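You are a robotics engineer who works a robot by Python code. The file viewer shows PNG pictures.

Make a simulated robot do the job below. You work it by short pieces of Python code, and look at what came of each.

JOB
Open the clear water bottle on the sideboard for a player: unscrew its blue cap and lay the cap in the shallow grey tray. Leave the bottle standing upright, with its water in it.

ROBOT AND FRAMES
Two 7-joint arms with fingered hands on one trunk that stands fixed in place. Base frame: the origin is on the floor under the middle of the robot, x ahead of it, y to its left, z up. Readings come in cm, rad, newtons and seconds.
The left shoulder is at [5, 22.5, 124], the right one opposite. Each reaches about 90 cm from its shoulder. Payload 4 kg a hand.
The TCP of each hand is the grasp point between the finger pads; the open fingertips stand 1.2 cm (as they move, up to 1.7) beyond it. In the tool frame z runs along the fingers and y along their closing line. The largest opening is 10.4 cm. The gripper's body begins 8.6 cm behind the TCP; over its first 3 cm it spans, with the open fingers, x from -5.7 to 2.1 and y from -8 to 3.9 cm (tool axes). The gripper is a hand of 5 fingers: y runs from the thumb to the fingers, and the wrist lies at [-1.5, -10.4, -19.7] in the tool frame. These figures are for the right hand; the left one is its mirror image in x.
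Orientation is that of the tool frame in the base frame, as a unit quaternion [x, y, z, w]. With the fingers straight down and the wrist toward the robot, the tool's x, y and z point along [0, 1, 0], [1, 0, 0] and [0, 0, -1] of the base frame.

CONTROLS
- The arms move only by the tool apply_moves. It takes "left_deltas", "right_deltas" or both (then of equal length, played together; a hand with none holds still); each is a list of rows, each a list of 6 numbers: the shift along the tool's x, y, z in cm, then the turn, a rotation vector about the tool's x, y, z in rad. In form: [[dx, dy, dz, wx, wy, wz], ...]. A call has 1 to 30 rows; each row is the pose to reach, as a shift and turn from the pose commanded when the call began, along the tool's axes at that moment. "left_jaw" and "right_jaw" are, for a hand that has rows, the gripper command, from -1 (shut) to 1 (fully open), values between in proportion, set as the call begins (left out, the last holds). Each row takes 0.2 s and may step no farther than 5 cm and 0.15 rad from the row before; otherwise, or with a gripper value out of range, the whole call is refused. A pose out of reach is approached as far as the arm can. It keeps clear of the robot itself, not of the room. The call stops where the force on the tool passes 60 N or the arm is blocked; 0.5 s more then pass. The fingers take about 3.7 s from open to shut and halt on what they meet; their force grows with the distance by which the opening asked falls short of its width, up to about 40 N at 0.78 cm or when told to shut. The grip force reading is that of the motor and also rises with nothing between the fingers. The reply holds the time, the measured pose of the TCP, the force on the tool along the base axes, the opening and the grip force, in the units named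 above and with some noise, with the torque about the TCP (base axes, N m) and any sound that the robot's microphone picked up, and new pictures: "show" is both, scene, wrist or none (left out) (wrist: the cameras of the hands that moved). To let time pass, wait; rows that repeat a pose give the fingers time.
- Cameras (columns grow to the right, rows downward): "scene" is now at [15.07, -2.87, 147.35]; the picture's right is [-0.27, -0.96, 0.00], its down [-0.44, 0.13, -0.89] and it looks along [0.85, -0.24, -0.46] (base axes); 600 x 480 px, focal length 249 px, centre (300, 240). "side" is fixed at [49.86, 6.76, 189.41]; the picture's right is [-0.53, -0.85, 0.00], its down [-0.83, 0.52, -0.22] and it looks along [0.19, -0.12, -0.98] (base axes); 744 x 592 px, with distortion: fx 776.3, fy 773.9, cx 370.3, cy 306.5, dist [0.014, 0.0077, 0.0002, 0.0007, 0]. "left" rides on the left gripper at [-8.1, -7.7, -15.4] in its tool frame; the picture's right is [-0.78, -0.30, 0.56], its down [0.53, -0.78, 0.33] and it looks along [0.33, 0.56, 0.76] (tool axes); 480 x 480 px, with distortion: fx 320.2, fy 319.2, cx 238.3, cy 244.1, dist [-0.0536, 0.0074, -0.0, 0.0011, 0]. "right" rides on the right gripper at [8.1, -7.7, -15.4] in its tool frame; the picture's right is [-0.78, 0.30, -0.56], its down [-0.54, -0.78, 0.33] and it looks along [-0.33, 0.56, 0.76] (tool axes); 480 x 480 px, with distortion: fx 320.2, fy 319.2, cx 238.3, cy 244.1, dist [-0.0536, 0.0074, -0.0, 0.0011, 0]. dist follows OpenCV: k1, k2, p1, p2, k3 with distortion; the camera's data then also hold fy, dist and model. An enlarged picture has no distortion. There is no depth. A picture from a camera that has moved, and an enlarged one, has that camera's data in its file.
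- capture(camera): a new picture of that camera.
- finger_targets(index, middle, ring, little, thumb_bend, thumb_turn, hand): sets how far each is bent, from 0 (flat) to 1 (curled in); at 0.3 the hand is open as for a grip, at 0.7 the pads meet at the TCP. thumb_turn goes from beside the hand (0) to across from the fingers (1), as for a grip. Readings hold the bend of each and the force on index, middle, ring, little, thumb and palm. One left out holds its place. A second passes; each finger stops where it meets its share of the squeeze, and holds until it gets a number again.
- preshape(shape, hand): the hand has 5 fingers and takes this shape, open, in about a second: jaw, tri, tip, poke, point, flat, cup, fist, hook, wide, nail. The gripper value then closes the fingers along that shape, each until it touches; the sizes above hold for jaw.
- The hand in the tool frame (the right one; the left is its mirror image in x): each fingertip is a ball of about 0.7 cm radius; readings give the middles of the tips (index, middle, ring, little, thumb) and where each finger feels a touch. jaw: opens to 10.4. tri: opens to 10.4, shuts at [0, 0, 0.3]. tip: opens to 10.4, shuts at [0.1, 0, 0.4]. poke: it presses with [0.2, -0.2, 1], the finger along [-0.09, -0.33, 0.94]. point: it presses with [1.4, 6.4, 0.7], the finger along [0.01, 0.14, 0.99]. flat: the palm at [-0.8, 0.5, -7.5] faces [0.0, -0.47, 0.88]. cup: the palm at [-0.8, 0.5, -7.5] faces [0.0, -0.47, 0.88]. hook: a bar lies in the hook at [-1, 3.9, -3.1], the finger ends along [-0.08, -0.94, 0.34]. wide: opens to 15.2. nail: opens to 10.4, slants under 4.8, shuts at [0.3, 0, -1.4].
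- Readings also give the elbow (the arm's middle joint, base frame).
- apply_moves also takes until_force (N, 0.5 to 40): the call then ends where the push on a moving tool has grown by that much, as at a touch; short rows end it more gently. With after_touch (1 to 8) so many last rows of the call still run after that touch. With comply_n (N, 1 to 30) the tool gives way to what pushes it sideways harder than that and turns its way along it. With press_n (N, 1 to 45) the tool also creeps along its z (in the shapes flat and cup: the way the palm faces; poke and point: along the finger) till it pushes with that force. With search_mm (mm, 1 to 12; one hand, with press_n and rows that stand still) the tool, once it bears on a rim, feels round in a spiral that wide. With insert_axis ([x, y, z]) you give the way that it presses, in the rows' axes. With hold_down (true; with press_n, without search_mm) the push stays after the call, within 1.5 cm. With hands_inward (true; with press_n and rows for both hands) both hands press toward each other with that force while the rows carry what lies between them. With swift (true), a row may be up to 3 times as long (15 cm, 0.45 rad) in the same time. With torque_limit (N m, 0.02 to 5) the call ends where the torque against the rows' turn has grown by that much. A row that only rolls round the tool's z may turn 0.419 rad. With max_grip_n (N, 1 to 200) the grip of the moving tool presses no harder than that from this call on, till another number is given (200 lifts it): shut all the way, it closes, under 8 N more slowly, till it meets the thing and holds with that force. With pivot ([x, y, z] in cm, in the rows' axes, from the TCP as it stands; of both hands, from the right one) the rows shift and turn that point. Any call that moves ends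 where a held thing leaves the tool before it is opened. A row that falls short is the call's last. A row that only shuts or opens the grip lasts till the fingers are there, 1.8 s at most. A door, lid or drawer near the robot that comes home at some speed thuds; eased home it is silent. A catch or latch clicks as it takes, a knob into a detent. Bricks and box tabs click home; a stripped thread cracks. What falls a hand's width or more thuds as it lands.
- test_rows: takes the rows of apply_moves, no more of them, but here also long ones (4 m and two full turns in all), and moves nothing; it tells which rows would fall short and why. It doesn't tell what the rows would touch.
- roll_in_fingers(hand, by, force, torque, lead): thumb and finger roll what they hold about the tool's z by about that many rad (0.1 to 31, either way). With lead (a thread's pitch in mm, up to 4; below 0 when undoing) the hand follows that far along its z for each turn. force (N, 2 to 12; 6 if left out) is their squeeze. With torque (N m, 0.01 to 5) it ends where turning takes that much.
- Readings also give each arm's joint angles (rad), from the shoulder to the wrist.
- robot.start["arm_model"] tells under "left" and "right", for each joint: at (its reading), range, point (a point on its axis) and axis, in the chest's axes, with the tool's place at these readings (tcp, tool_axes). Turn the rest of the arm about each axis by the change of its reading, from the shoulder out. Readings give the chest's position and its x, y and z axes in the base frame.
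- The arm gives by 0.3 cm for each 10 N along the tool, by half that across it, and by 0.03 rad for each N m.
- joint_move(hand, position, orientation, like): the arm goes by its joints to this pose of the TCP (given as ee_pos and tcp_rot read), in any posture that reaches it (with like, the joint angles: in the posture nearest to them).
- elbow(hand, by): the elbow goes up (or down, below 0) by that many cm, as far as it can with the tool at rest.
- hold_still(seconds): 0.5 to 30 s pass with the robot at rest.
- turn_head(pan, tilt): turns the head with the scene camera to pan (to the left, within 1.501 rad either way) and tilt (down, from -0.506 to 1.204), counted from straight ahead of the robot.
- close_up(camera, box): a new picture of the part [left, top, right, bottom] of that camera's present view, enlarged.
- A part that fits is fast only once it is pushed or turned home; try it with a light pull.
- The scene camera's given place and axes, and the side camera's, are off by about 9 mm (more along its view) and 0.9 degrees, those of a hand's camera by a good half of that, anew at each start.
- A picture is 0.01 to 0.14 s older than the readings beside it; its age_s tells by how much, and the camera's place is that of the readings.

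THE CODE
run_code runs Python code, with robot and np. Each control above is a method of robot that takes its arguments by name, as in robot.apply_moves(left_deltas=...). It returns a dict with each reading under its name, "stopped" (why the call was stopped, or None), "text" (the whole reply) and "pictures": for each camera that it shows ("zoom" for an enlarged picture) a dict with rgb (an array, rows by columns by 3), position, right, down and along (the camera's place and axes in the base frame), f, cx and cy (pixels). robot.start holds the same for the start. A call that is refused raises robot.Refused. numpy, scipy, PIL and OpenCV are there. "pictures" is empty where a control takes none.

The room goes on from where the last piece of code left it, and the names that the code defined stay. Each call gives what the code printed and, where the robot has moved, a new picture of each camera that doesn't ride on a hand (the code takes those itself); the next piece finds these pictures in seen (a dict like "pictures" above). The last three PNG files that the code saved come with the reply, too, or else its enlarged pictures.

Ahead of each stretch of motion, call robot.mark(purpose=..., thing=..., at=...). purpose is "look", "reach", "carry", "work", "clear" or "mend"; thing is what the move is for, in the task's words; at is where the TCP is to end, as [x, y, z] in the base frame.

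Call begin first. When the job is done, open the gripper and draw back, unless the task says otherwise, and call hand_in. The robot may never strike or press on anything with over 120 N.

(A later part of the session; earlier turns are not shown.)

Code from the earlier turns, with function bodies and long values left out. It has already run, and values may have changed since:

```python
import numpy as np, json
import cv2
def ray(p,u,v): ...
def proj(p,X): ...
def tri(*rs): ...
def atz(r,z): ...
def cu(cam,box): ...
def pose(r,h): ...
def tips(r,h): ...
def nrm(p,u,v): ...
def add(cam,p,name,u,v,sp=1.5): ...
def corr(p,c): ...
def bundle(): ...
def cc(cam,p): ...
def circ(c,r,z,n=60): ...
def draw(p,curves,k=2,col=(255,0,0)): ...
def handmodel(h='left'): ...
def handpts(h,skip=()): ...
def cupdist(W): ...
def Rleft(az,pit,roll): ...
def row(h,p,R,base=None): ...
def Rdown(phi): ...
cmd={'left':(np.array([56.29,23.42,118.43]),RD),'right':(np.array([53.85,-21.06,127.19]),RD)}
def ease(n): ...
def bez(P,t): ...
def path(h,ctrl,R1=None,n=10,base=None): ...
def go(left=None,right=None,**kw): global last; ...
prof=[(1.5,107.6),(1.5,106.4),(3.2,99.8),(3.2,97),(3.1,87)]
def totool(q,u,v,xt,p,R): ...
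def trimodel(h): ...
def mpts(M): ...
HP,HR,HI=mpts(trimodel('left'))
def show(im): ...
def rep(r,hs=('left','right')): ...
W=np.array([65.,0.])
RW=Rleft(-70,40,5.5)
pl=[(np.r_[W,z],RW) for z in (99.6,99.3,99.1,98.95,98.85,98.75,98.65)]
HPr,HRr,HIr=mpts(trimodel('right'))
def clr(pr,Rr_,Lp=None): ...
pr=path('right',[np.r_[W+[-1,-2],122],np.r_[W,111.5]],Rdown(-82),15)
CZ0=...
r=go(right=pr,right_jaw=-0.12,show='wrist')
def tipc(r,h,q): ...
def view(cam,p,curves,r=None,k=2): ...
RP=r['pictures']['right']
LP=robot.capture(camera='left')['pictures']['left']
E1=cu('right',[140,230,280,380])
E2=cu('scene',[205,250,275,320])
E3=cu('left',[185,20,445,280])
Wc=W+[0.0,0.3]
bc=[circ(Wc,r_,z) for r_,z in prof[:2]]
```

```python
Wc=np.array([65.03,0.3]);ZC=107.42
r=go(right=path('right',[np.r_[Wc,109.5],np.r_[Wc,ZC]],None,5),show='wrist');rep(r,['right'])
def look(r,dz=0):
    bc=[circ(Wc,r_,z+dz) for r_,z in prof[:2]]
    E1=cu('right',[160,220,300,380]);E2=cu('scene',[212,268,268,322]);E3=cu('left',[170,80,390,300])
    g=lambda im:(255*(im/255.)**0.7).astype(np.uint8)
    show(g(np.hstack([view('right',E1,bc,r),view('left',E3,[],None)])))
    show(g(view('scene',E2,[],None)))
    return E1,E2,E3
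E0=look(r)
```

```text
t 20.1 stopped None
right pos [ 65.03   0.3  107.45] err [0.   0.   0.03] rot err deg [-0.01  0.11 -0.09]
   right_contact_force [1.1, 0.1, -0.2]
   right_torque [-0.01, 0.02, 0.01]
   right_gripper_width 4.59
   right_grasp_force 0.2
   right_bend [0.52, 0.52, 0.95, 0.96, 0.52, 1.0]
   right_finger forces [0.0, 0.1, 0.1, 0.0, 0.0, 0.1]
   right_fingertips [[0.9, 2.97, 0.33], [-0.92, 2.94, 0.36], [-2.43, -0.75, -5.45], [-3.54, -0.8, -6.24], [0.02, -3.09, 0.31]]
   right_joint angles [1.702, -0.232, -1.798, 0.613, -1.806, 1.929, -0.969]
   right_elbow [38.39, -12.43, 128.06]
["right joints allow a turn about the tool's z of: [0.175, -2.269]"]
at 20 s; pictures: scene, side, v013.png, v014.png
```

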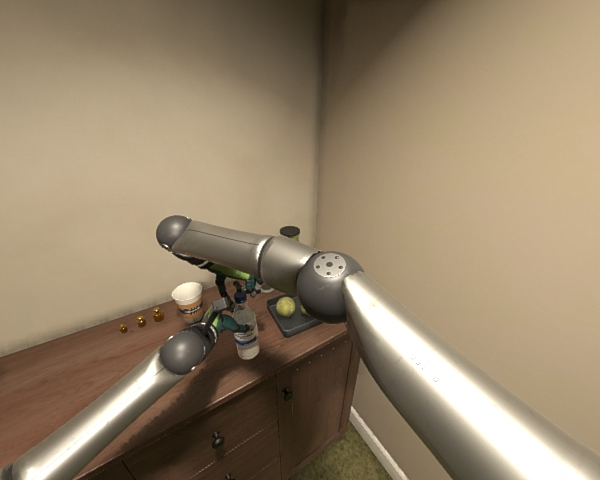

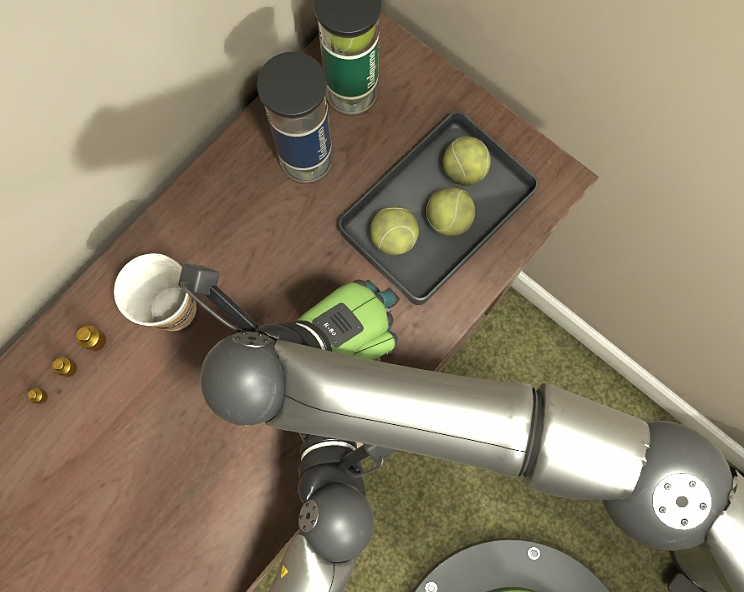

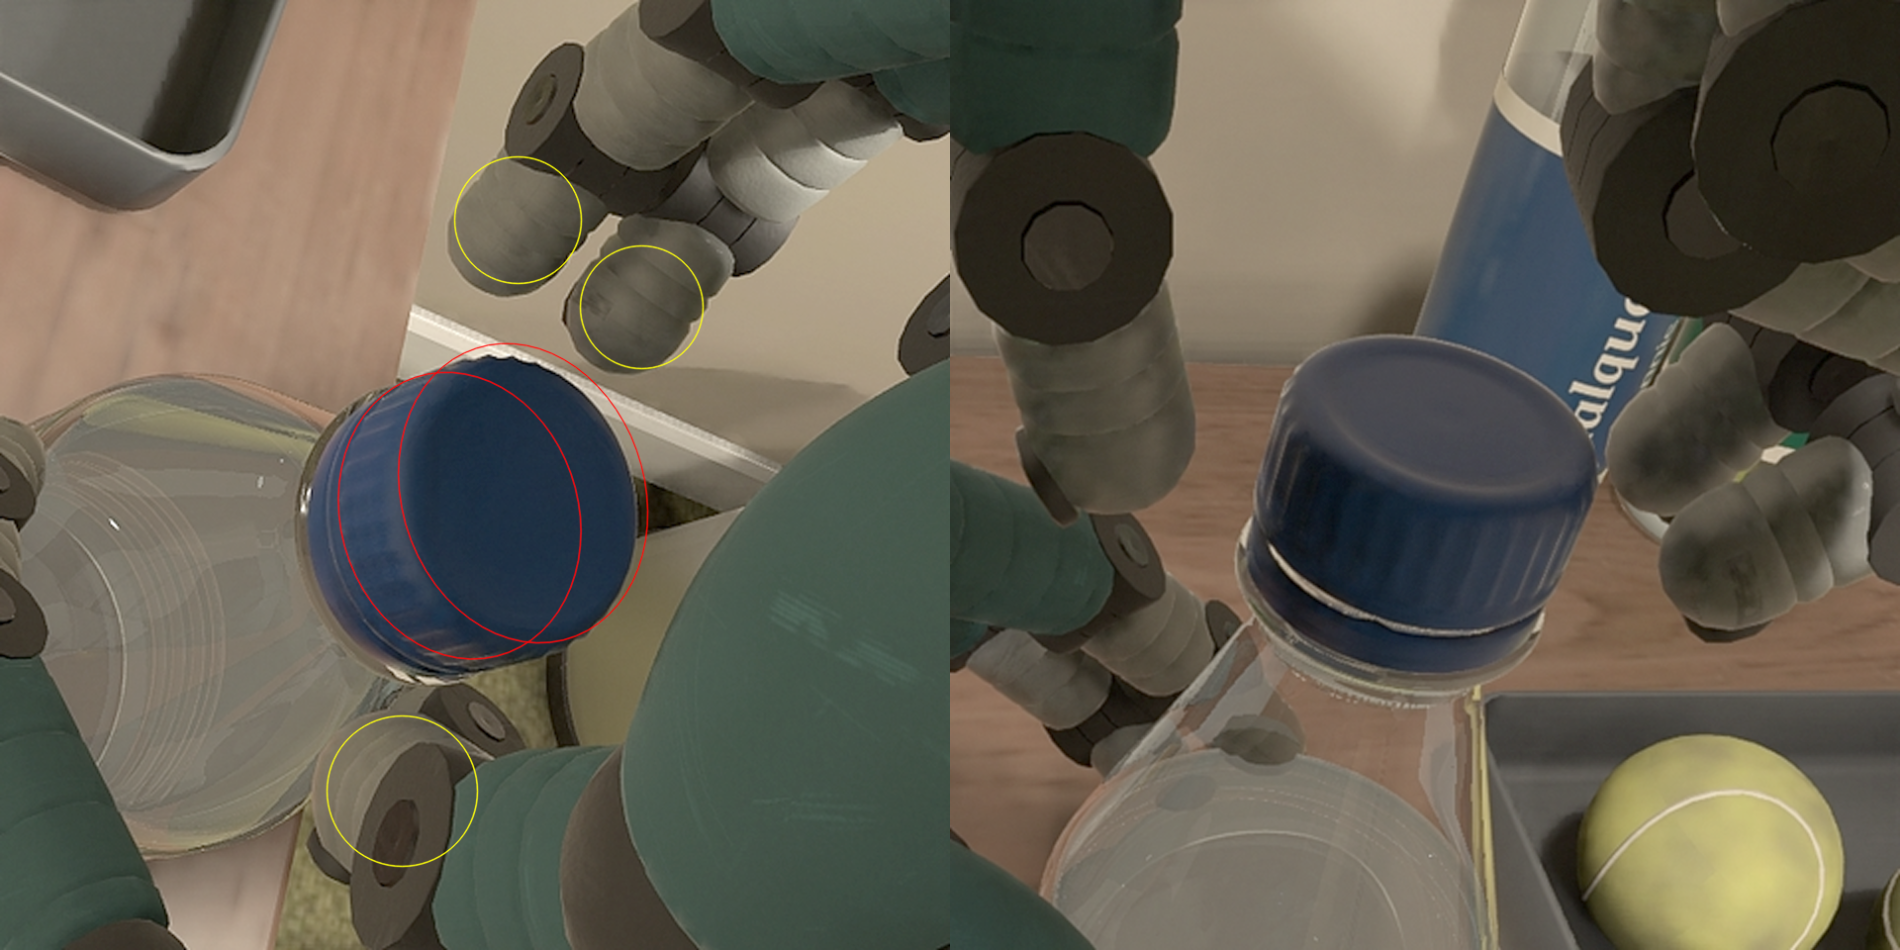

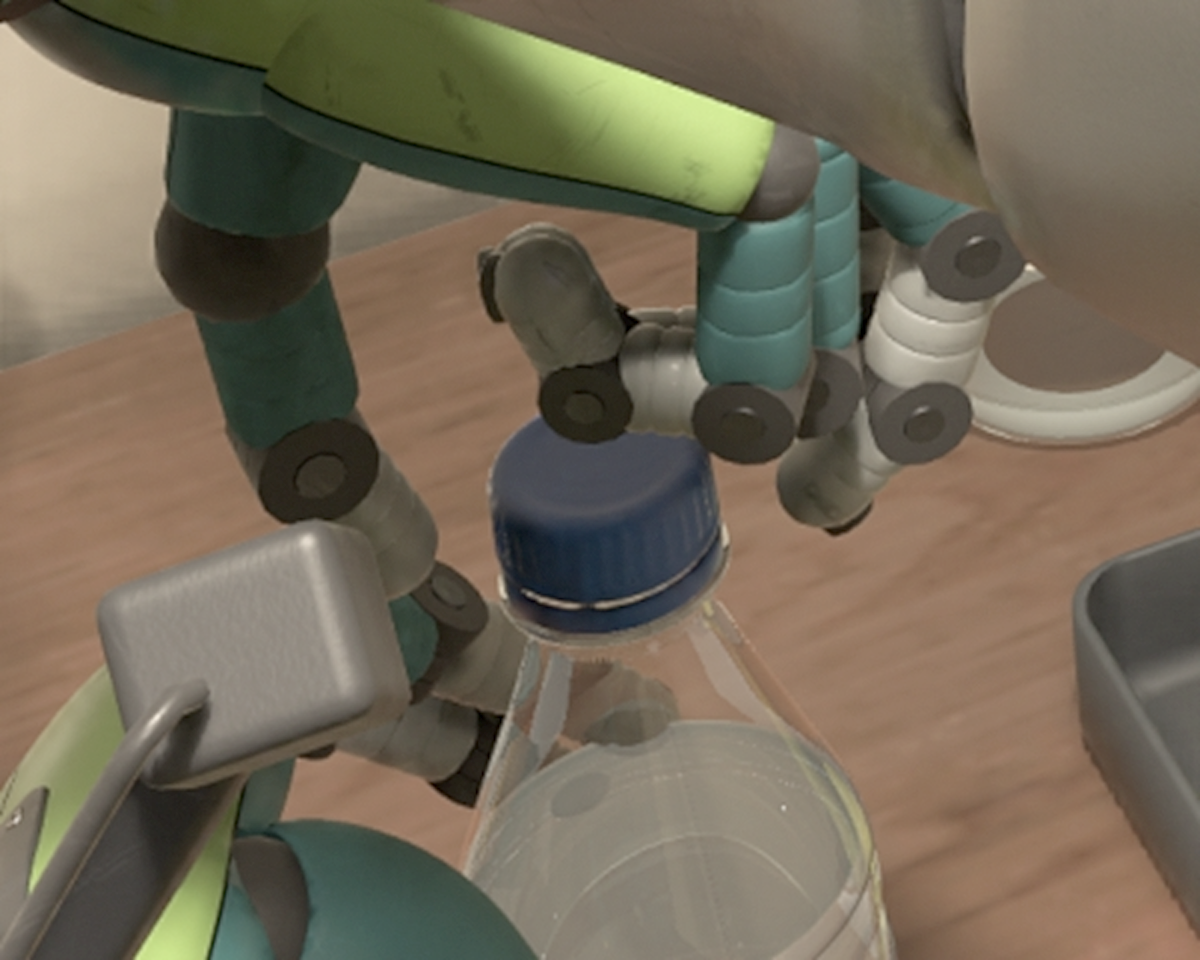

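```python
r=go(right=[cmd['right']],right_jaw=-1,max_grip_n=30);rep(r)
E0=look(r)
```

```text
t 22.0 stopped None
left pos [64.93 -0.06 98.89] err [-0.07 -0.06 -0.11] rot err deg [-0.01  0.16  0.1 ]
   left_contact_force [-1.2, -1.6, 1.1]
   left_mean force [0.02, -0.9, 0.37]
   left_torque [0.01, 0.01, 0.06]
   left_gripper_width 4.59
   left_grasp_force 28.4
   left_bend [0.5, 0.49, 1.0, 1.0, 0.55, 1.0]
   left_finger forces [12.9, 14.0, 0.1, 0.0, 27.1, 0.1]
   left_fingertips [[-0.91, 3.32, 0.4], [0.9, 3.4, 0.4], [2.52, -0.36, -6.57], [3.64, -0.49, -7.09], [0.02, -3.42, 0.19]]
   left_touch [[-0.76, 2.84, 0.41], [0.83, 2.95, 0.4], None, None, [0.17, -2.86, 0.26]]
   left_joint angles [0.841, 0.485, -1.018, 1.721, 0.278, -0.888, 1.789]
   left_elbow [29.06, 37.25, 103.64]
right pos [ 65.03   0.29 107.42] err [ 0.   -0.01  0.  ] rot err deg [-0.12  0.11 -0.2 ]
   right_contact_force [-0.6, -1.2, 0.4]
   right_mean force [-0.02, -0.19, 0.01]
   right_torque [-0.05, -0.02, -0.03]
   right_gripper_width 2.1
   right_grasp_force 30.1
   right_bend [0.61, 0.62, 0.99, 1.0, 0.6, 1.0]
   right_finger forces [13.8, 14.6, 0.1, 0.1, 27.5, 0.0]
   right_fingertips [[0.76, 1.93, 0.41], [-0.92, 1.8, 0.34], [-2.56, -0.71, -6.03], [-3.61, -0.83, -6.68], [0.16, -1.88, 0.26]]
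   right_touch [[0.71, 1.45, 0.39], [-0.74, 1.54, 0.42], None, None, [-0.05, -1.57, 0.16]]
   right_joint angles [1.702, -0.234, -1.799, 0.611, -1.806, 1.929, -0.969]
   right_elbow [38.39, -12.43, 128.06]
["right joints allow a turn about the tool's z of: [0.175, -2.269]"]
at 22 s; pictures: scene, side, v015.png, v016.png
```

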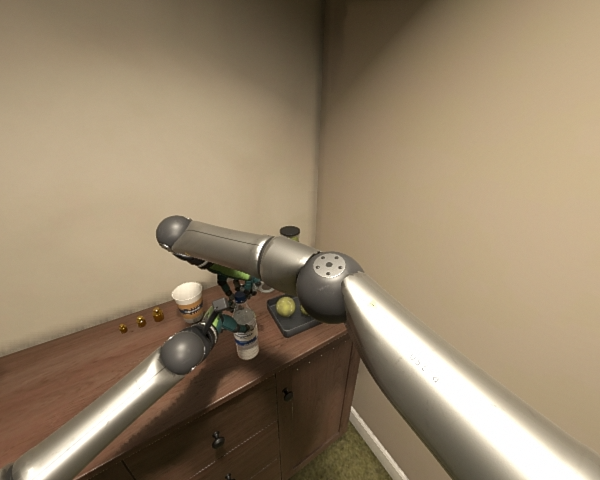

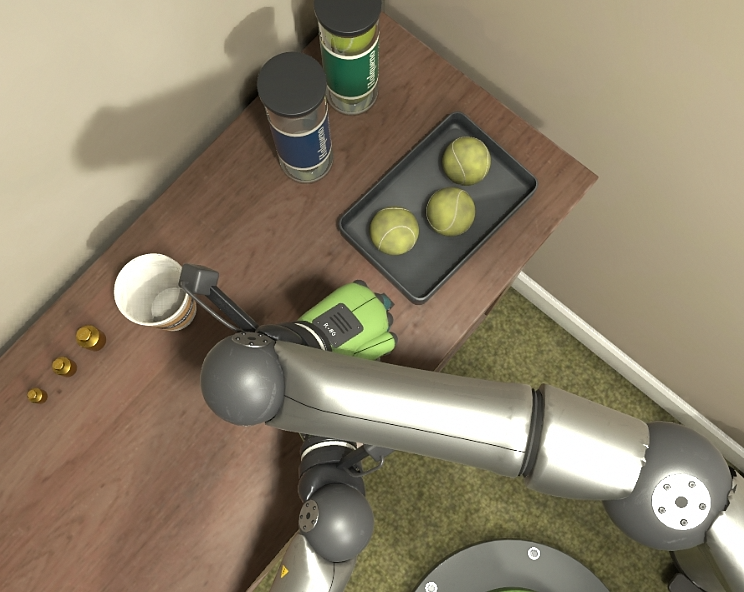

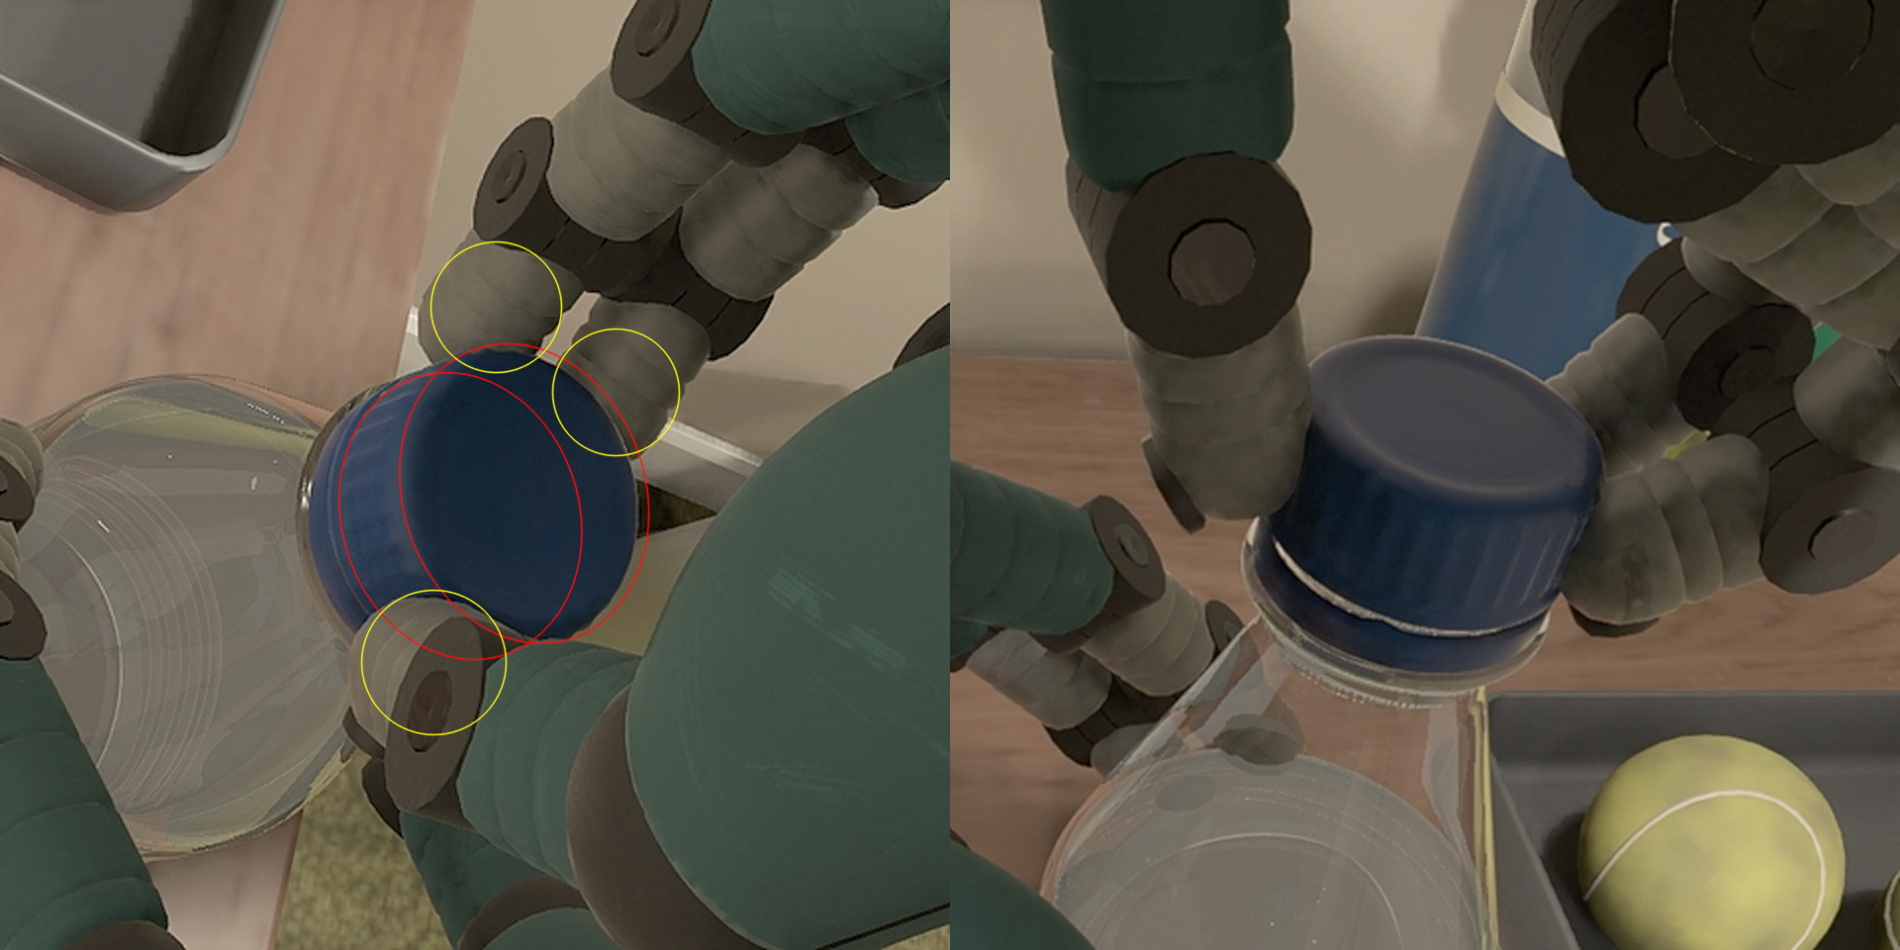

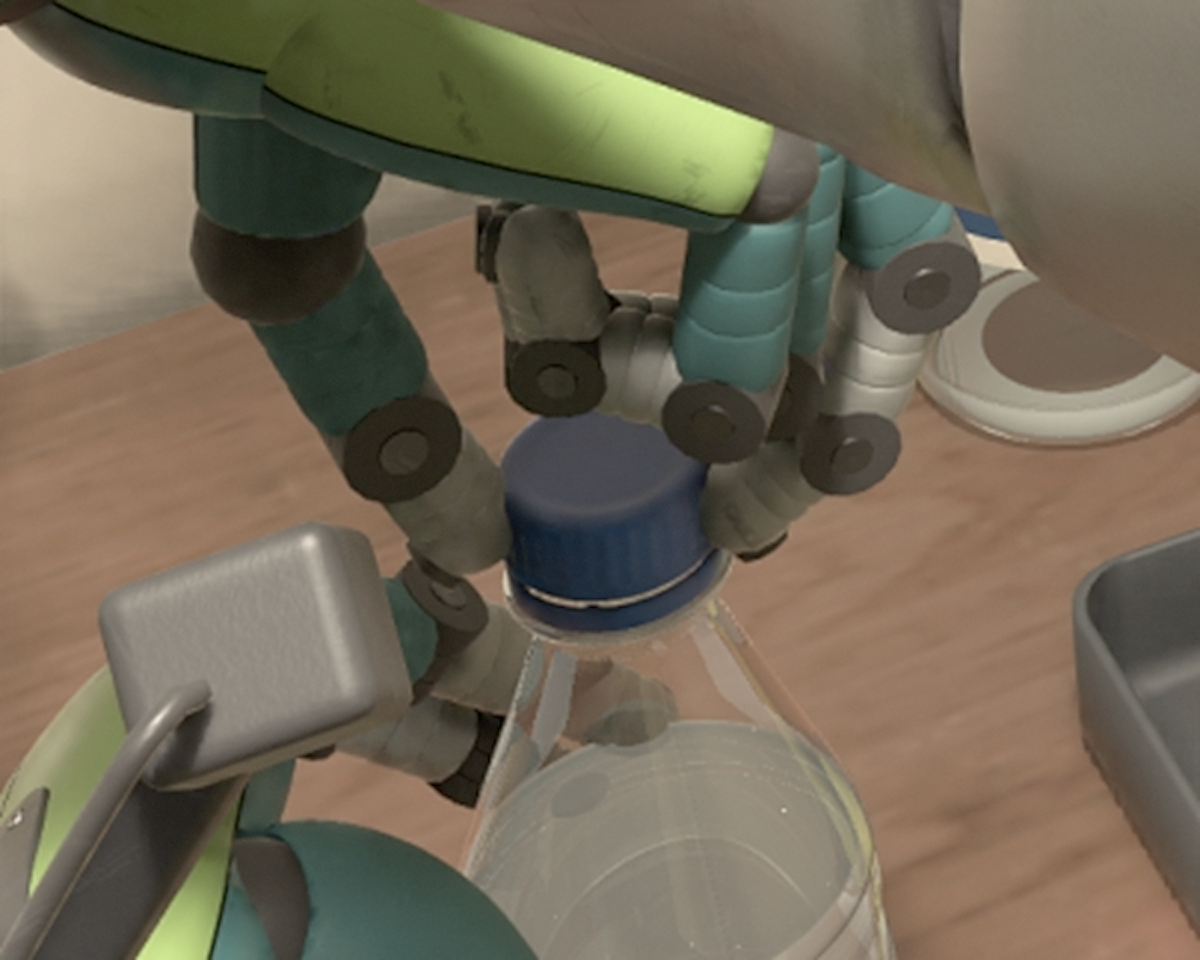

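```python
LB0=cu('scene',[215,315,275,365])
def turn(ph0,ph1,z0,z1,n):
    return [(np.r_[Wc,z0+(z1-z0)*e],Rdown(ph0+(ph1-ph0)*e)) for e in ease(n)]
robot.mark(purpose='work',thing='blue cap',at=[65.0,0.3,107.6])
r=go(right=turn(-82,-42,ZC,ZC+0.04,8),torque_limit=1.2);rep(r)
E1_=look(r)
LB1=cu('scene',[215,315,275,365]);show(np.hstack([LB0['rgb'],LB1['rgb']]))
```

```text
t 24.0 stopped None
left pos [65.17  0.1  98.99] err [ 0.17  0.1  -0.01] rot err deg [-0.06  0.18  1.17]
   left_contact_force [1.0, 2.1, -0.5]
   left_torque [-0.03, 0.03, 0.55]
   left_gripper_width 4.67
   left_grasp_force 28.3
   left_bend [0.5, 0.5, 1.0, 1.0, 0.55, 0.99]
   left_finger forces [12.8, 15.2, 0.1, 0.0, 27.4, 0.1]
   left_fingertips [[-0.79, 3.28, 0.42], [0.95, 3.39, 0.46], [2.52, -0.36, -6.57], [3.64, -0.49, -7.09], [-0.21, -3.39, 0.31]]
   left_touch [[-0.75, 2.91, 0.44], [0.89, 3.0, 0.37], None, None, [-0.1, -2.91, 0.23]]
   left_joint angles [0.836, 0.482, -1.012, 1.723, 0.262, -0.902, 1.801]
   left_elbow [29.35, 37.34, 103.39]
right pos [ 65.07   0.31 107.45] err [ 0.04  0.01 -0.01] rot err deg [-0.01 -0.26 -0.87]
   right_contact_force [-1.4, -2.3, -0.4]
   right_torque [-0.09, 0.0, -0.45]
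   right_gripper_width 2.05
   right_grasp_force 30.5
   right_bend [0.61, 0.66, 1.0, 1.0, 0.61, 0.97]
   right_finger forces [16.3, 19.1, 0.0, 0.0, 32.1, 0.1]
   right_fingertips [[0.76, 1.93, 0.41], [-1.01, 1.35, 0.28], [-2.49, -0.39, -6.58], [-3.7, -0.57, -7.05], [0.95, -1.88, 0.13]]
   right_touch [[0.84, 1.5, 0.32], [-0.65, 1.13, 0.3], None, None, [0.81, -1.38, 0.21]]
   right_joint angles [1.745, 0.045, -1.759, 1.169, -1.963, 1.656, -1.293]
   right_elbow [39.32, -22.36, 129.49]
["right joints allow a turn about the tool's z of: [0.873, -1.396]"]
at 24 s; pictures: scene, side, v017.png, v018.png, v019.png
```

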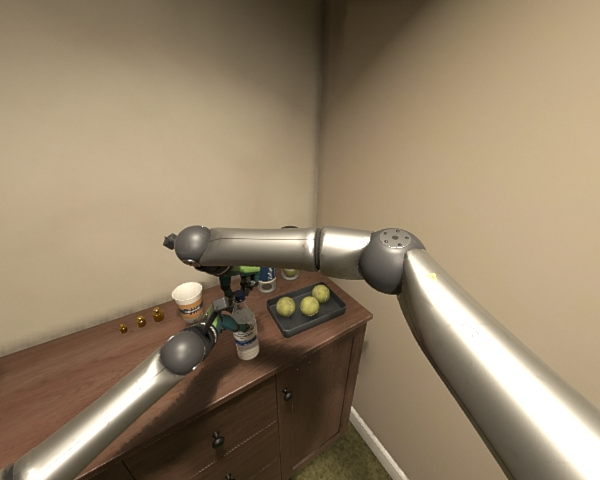

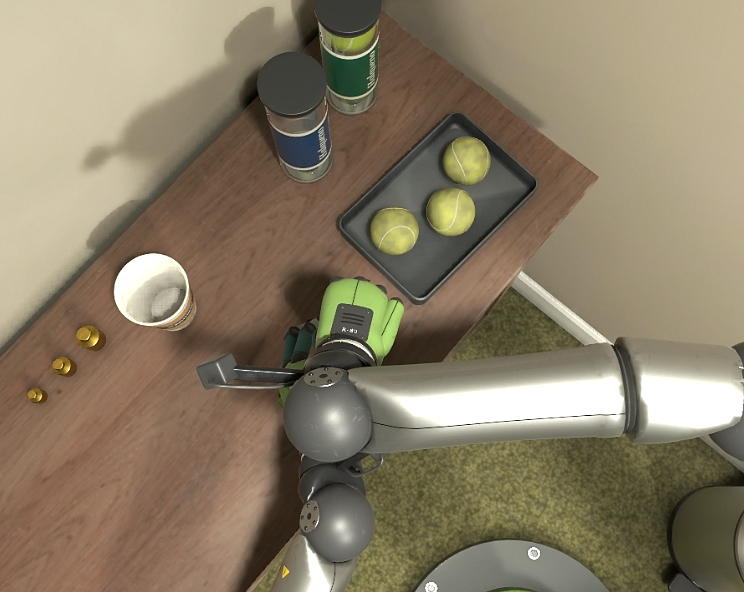

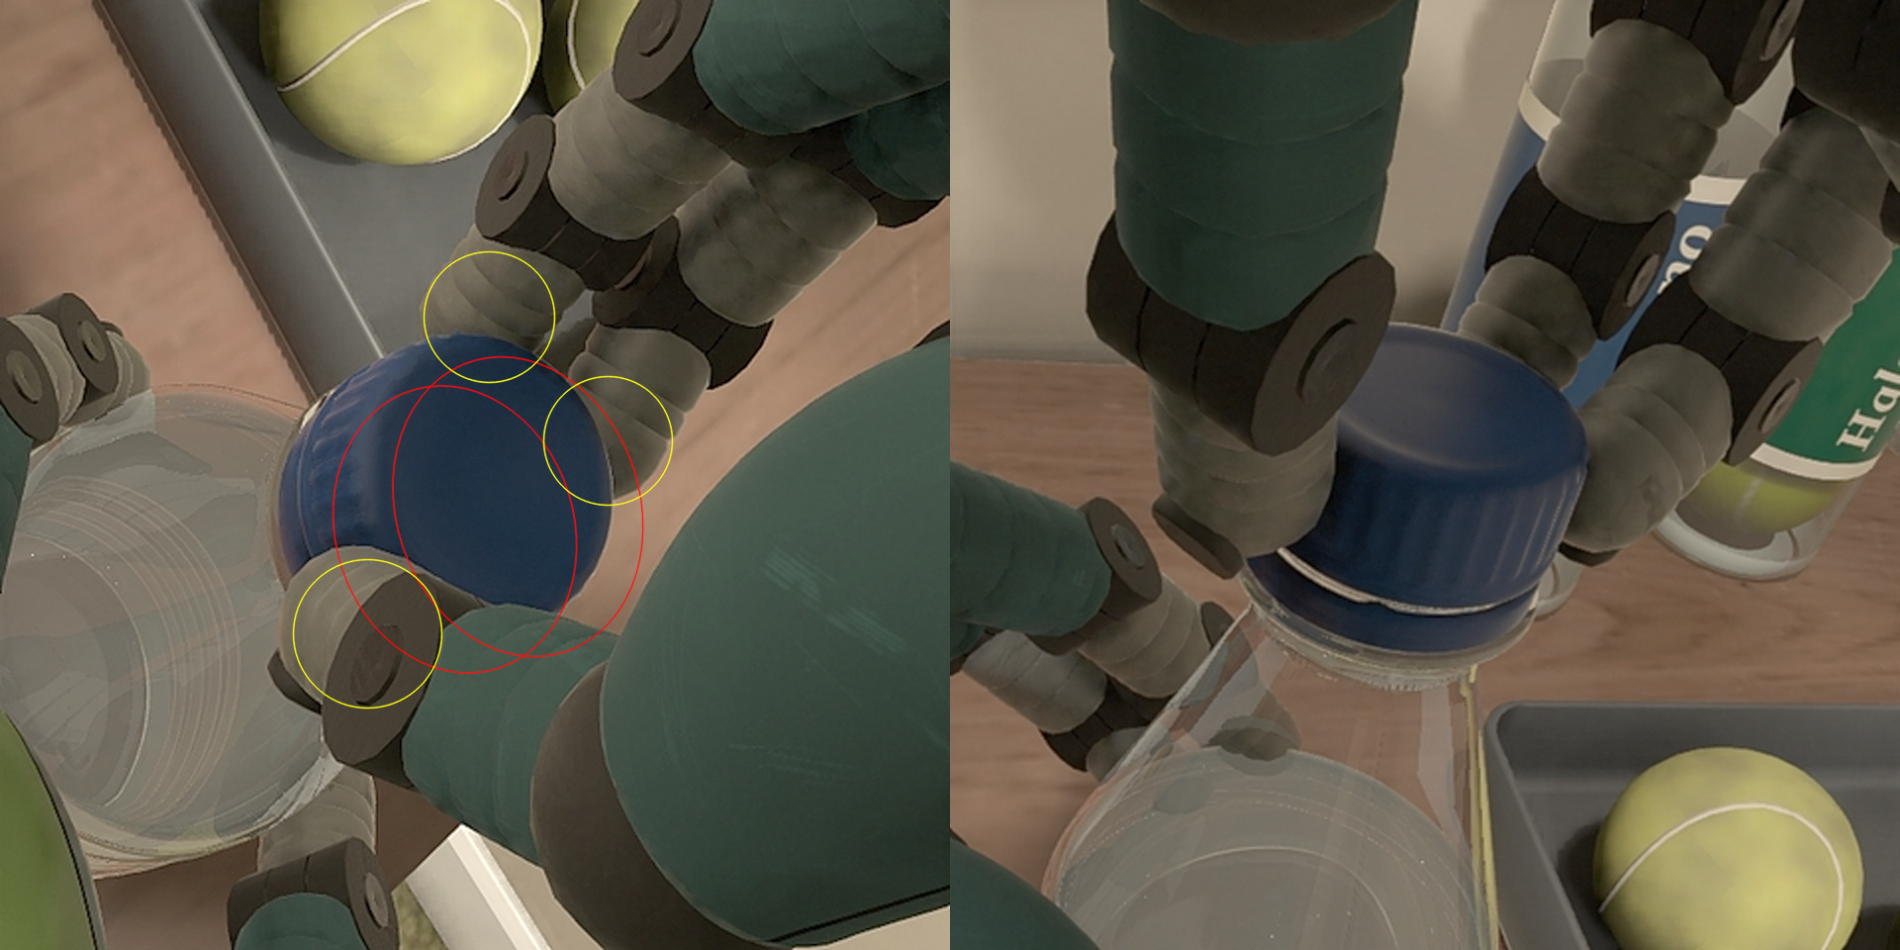

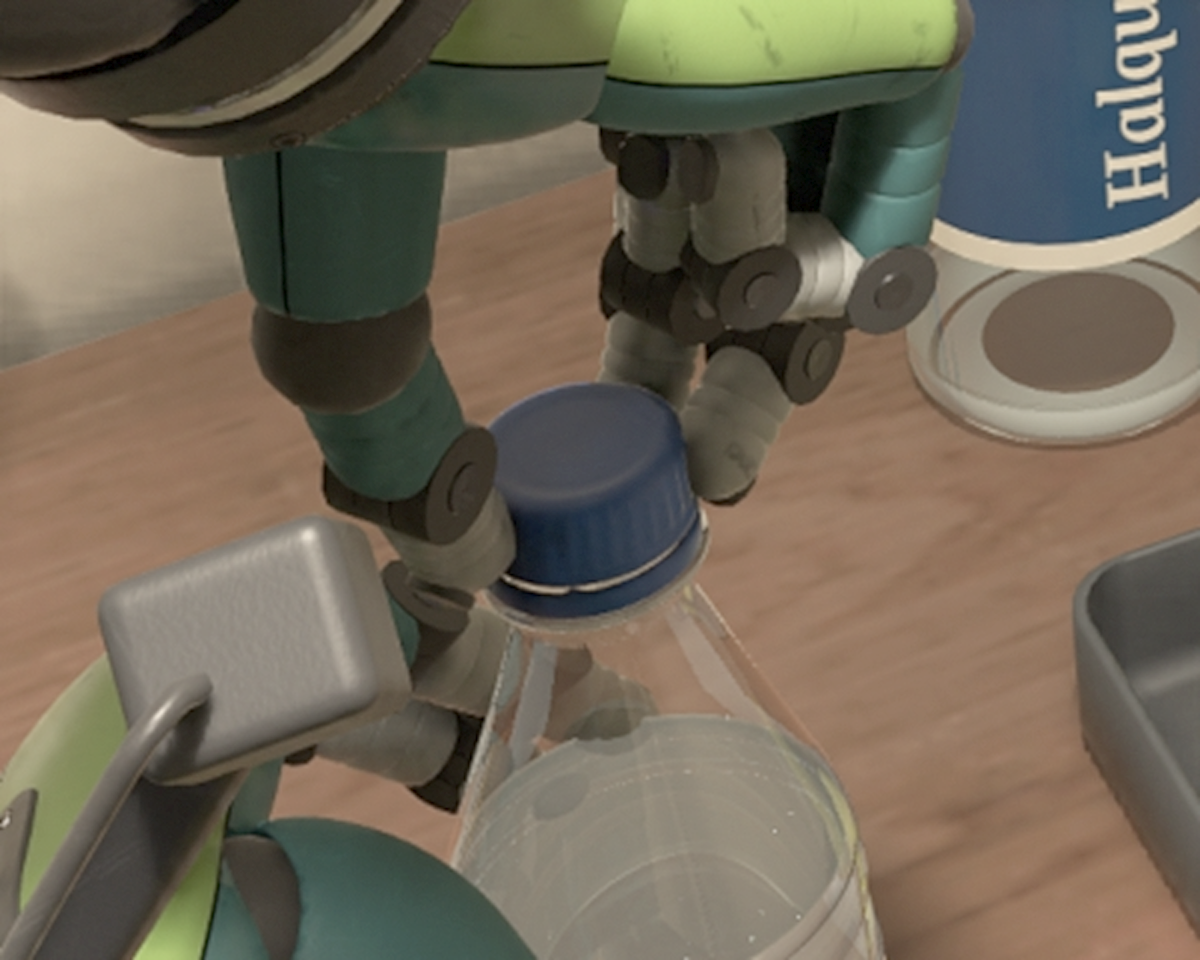

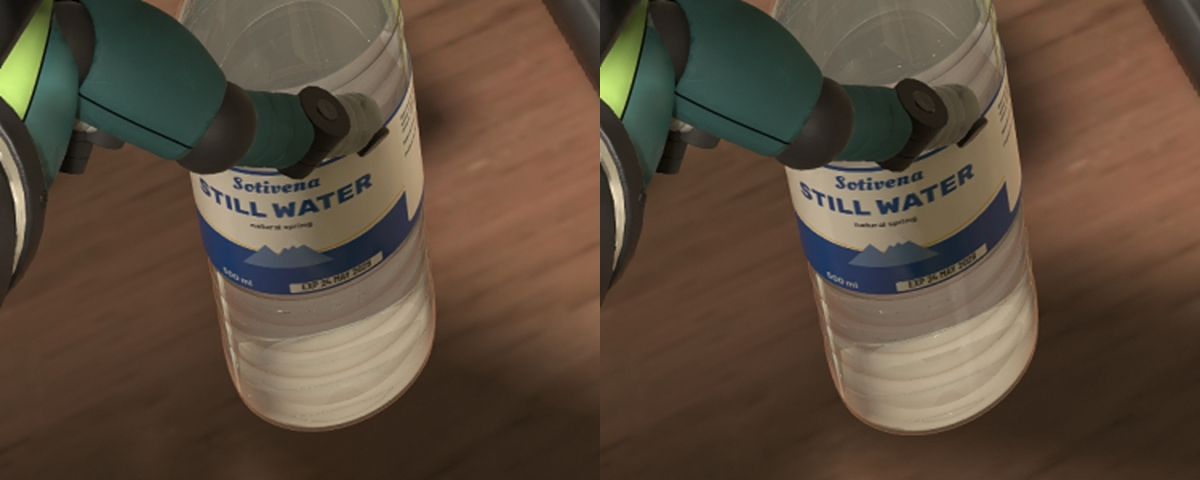

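```python
def enh(p,box):
    x0,y0,x1,y1=box
    im=p['rgb'][y0:y1,x0:x1].astype(float)
    g=im[...,2];g=np.clip((g-15)/(75-15),0,1)*255
    return cv2.resize(g.astype(np.uint8),None,fx=4.5,fy=4.5,interpolation=cv2.INTER_CUBIC)
show(np.hstack([enh(E0[2],(140,160,345,365)),enh(E1_[2],(132,151,337,356))]))
```

```text
at 24 s; pictures: v020.png
```

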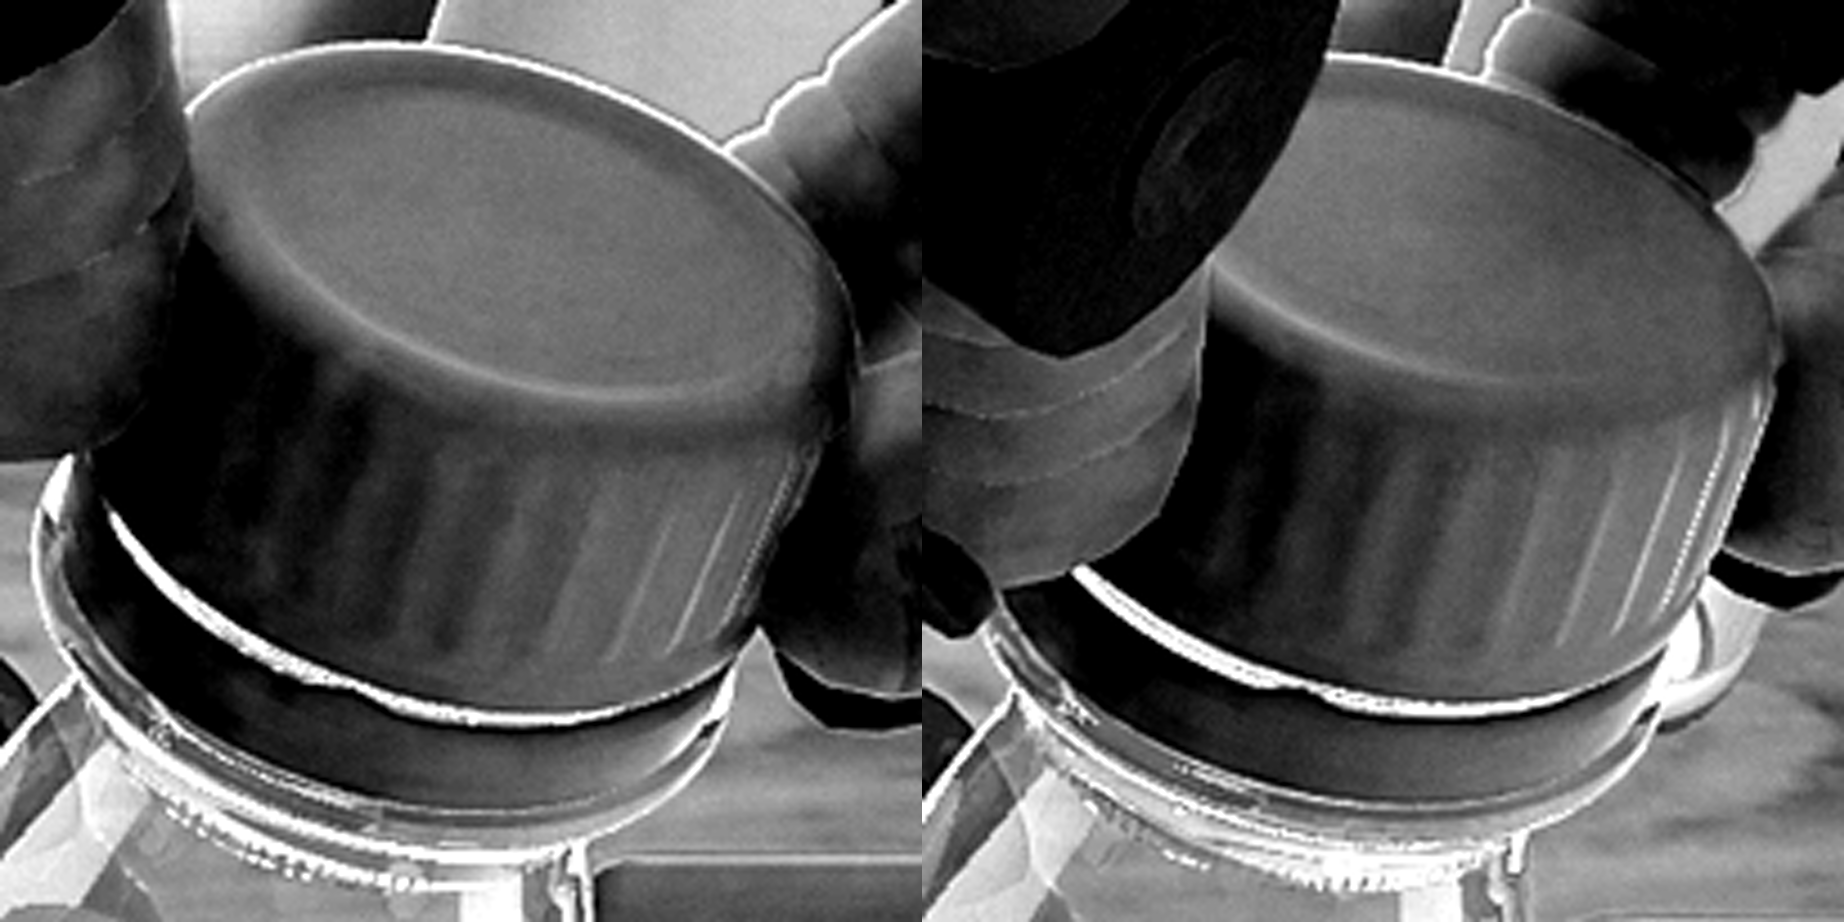

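```python
r=go(right=[cmd['right']]*2+turn(-42,-22,ZC+0.04,ZC+0.04,6),right_jaw=-1,max_grip_n=200,torque_limit=1.0);rep(r)
E2_=look(r)
show(np.hstack([enh(E1_[2],(132,151,337,356)),enh(E2_[2],(132,151,337,356))]))
```

```text
t 26.6 stopped stopped in row 8 (right hand): the held thing left the tool; the commanded pose is now the measured one
left pos [64.81 -0.32 99.18] err [-0.19 -0.32  0.18] rot err deg [ 0.62 -0.92 -0.51]
   left_contact_force [-0.5, -1.9, -2.0]
   left_torque [0.21, -0.37, -0.06]
   left_gripper_width 4.47
   left_grasp_force 27.7
   left_bend [0.52, 0.51, 1.0, 1.0, 0.58, 1.0]
   left_finger forces [13.0, 14.2, 0.0, 0.0, 26.5, 0.0]
   left_fingertips [[-0.92, 3.14, 0.38], [0.85, 3.4, 0.36], [2.52, -0.36, -6.57], [3.64, -0.49, -7.09], [0.33, -3.48, 0.24]]
   left_touch [[-0.83, 2.68, 0.3], [0.83, 2.89, 0.42], None, None, [0.4, -3.08, 0.17]]
   left_joint angles [0.841, 0.482, -1.023, 1.728, 0.258, -0.885, 1.78]
   left_elbow [29.63, 37.28, 103.67]
right pos [ 65.27   0.6  107.8 ] err [0. 0. 0.] rot err deg [0. 0. 0.]
   right_contact_force [1.9, 2.5, 1.4]
   right_torque [0.0, -0.02, 0.03]
   right_gripper_width 0.0
   right_grasp_force 3.1
   right_bend [0.69, 0.69, 0.99, 1.0, 0.7, 1.0]
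   right_finger forces [0.0, 5.1, 0.0, 0.0, 0.0, 0.0]
   right_fingertips [[0.88, 0.25, 0.44], [-0.95, 0.78, 0.51], [-2.47, -0.79, -6.09], [-3.55, -0.82, -6.58], [-0.09, -0.19, 0.26]]
   right_touch [None, [-1.01, 0.57, 0.58], None, None, None]
   right_joint angles [1.761, 0.162, -1.751, 1.33, -2.007, 1.454, -1.552]
   right_elbow [39.33, -26.23, 130.39]
["right joints allow a turn about the tool's z of: [1.222, -1.047]", 'stopped in row 8 (right hand): the held thing left the tool; the commanded pose is now the measured one']
at 27 s; pictures: scene, side, v021.png, v022.png, v023.png
```

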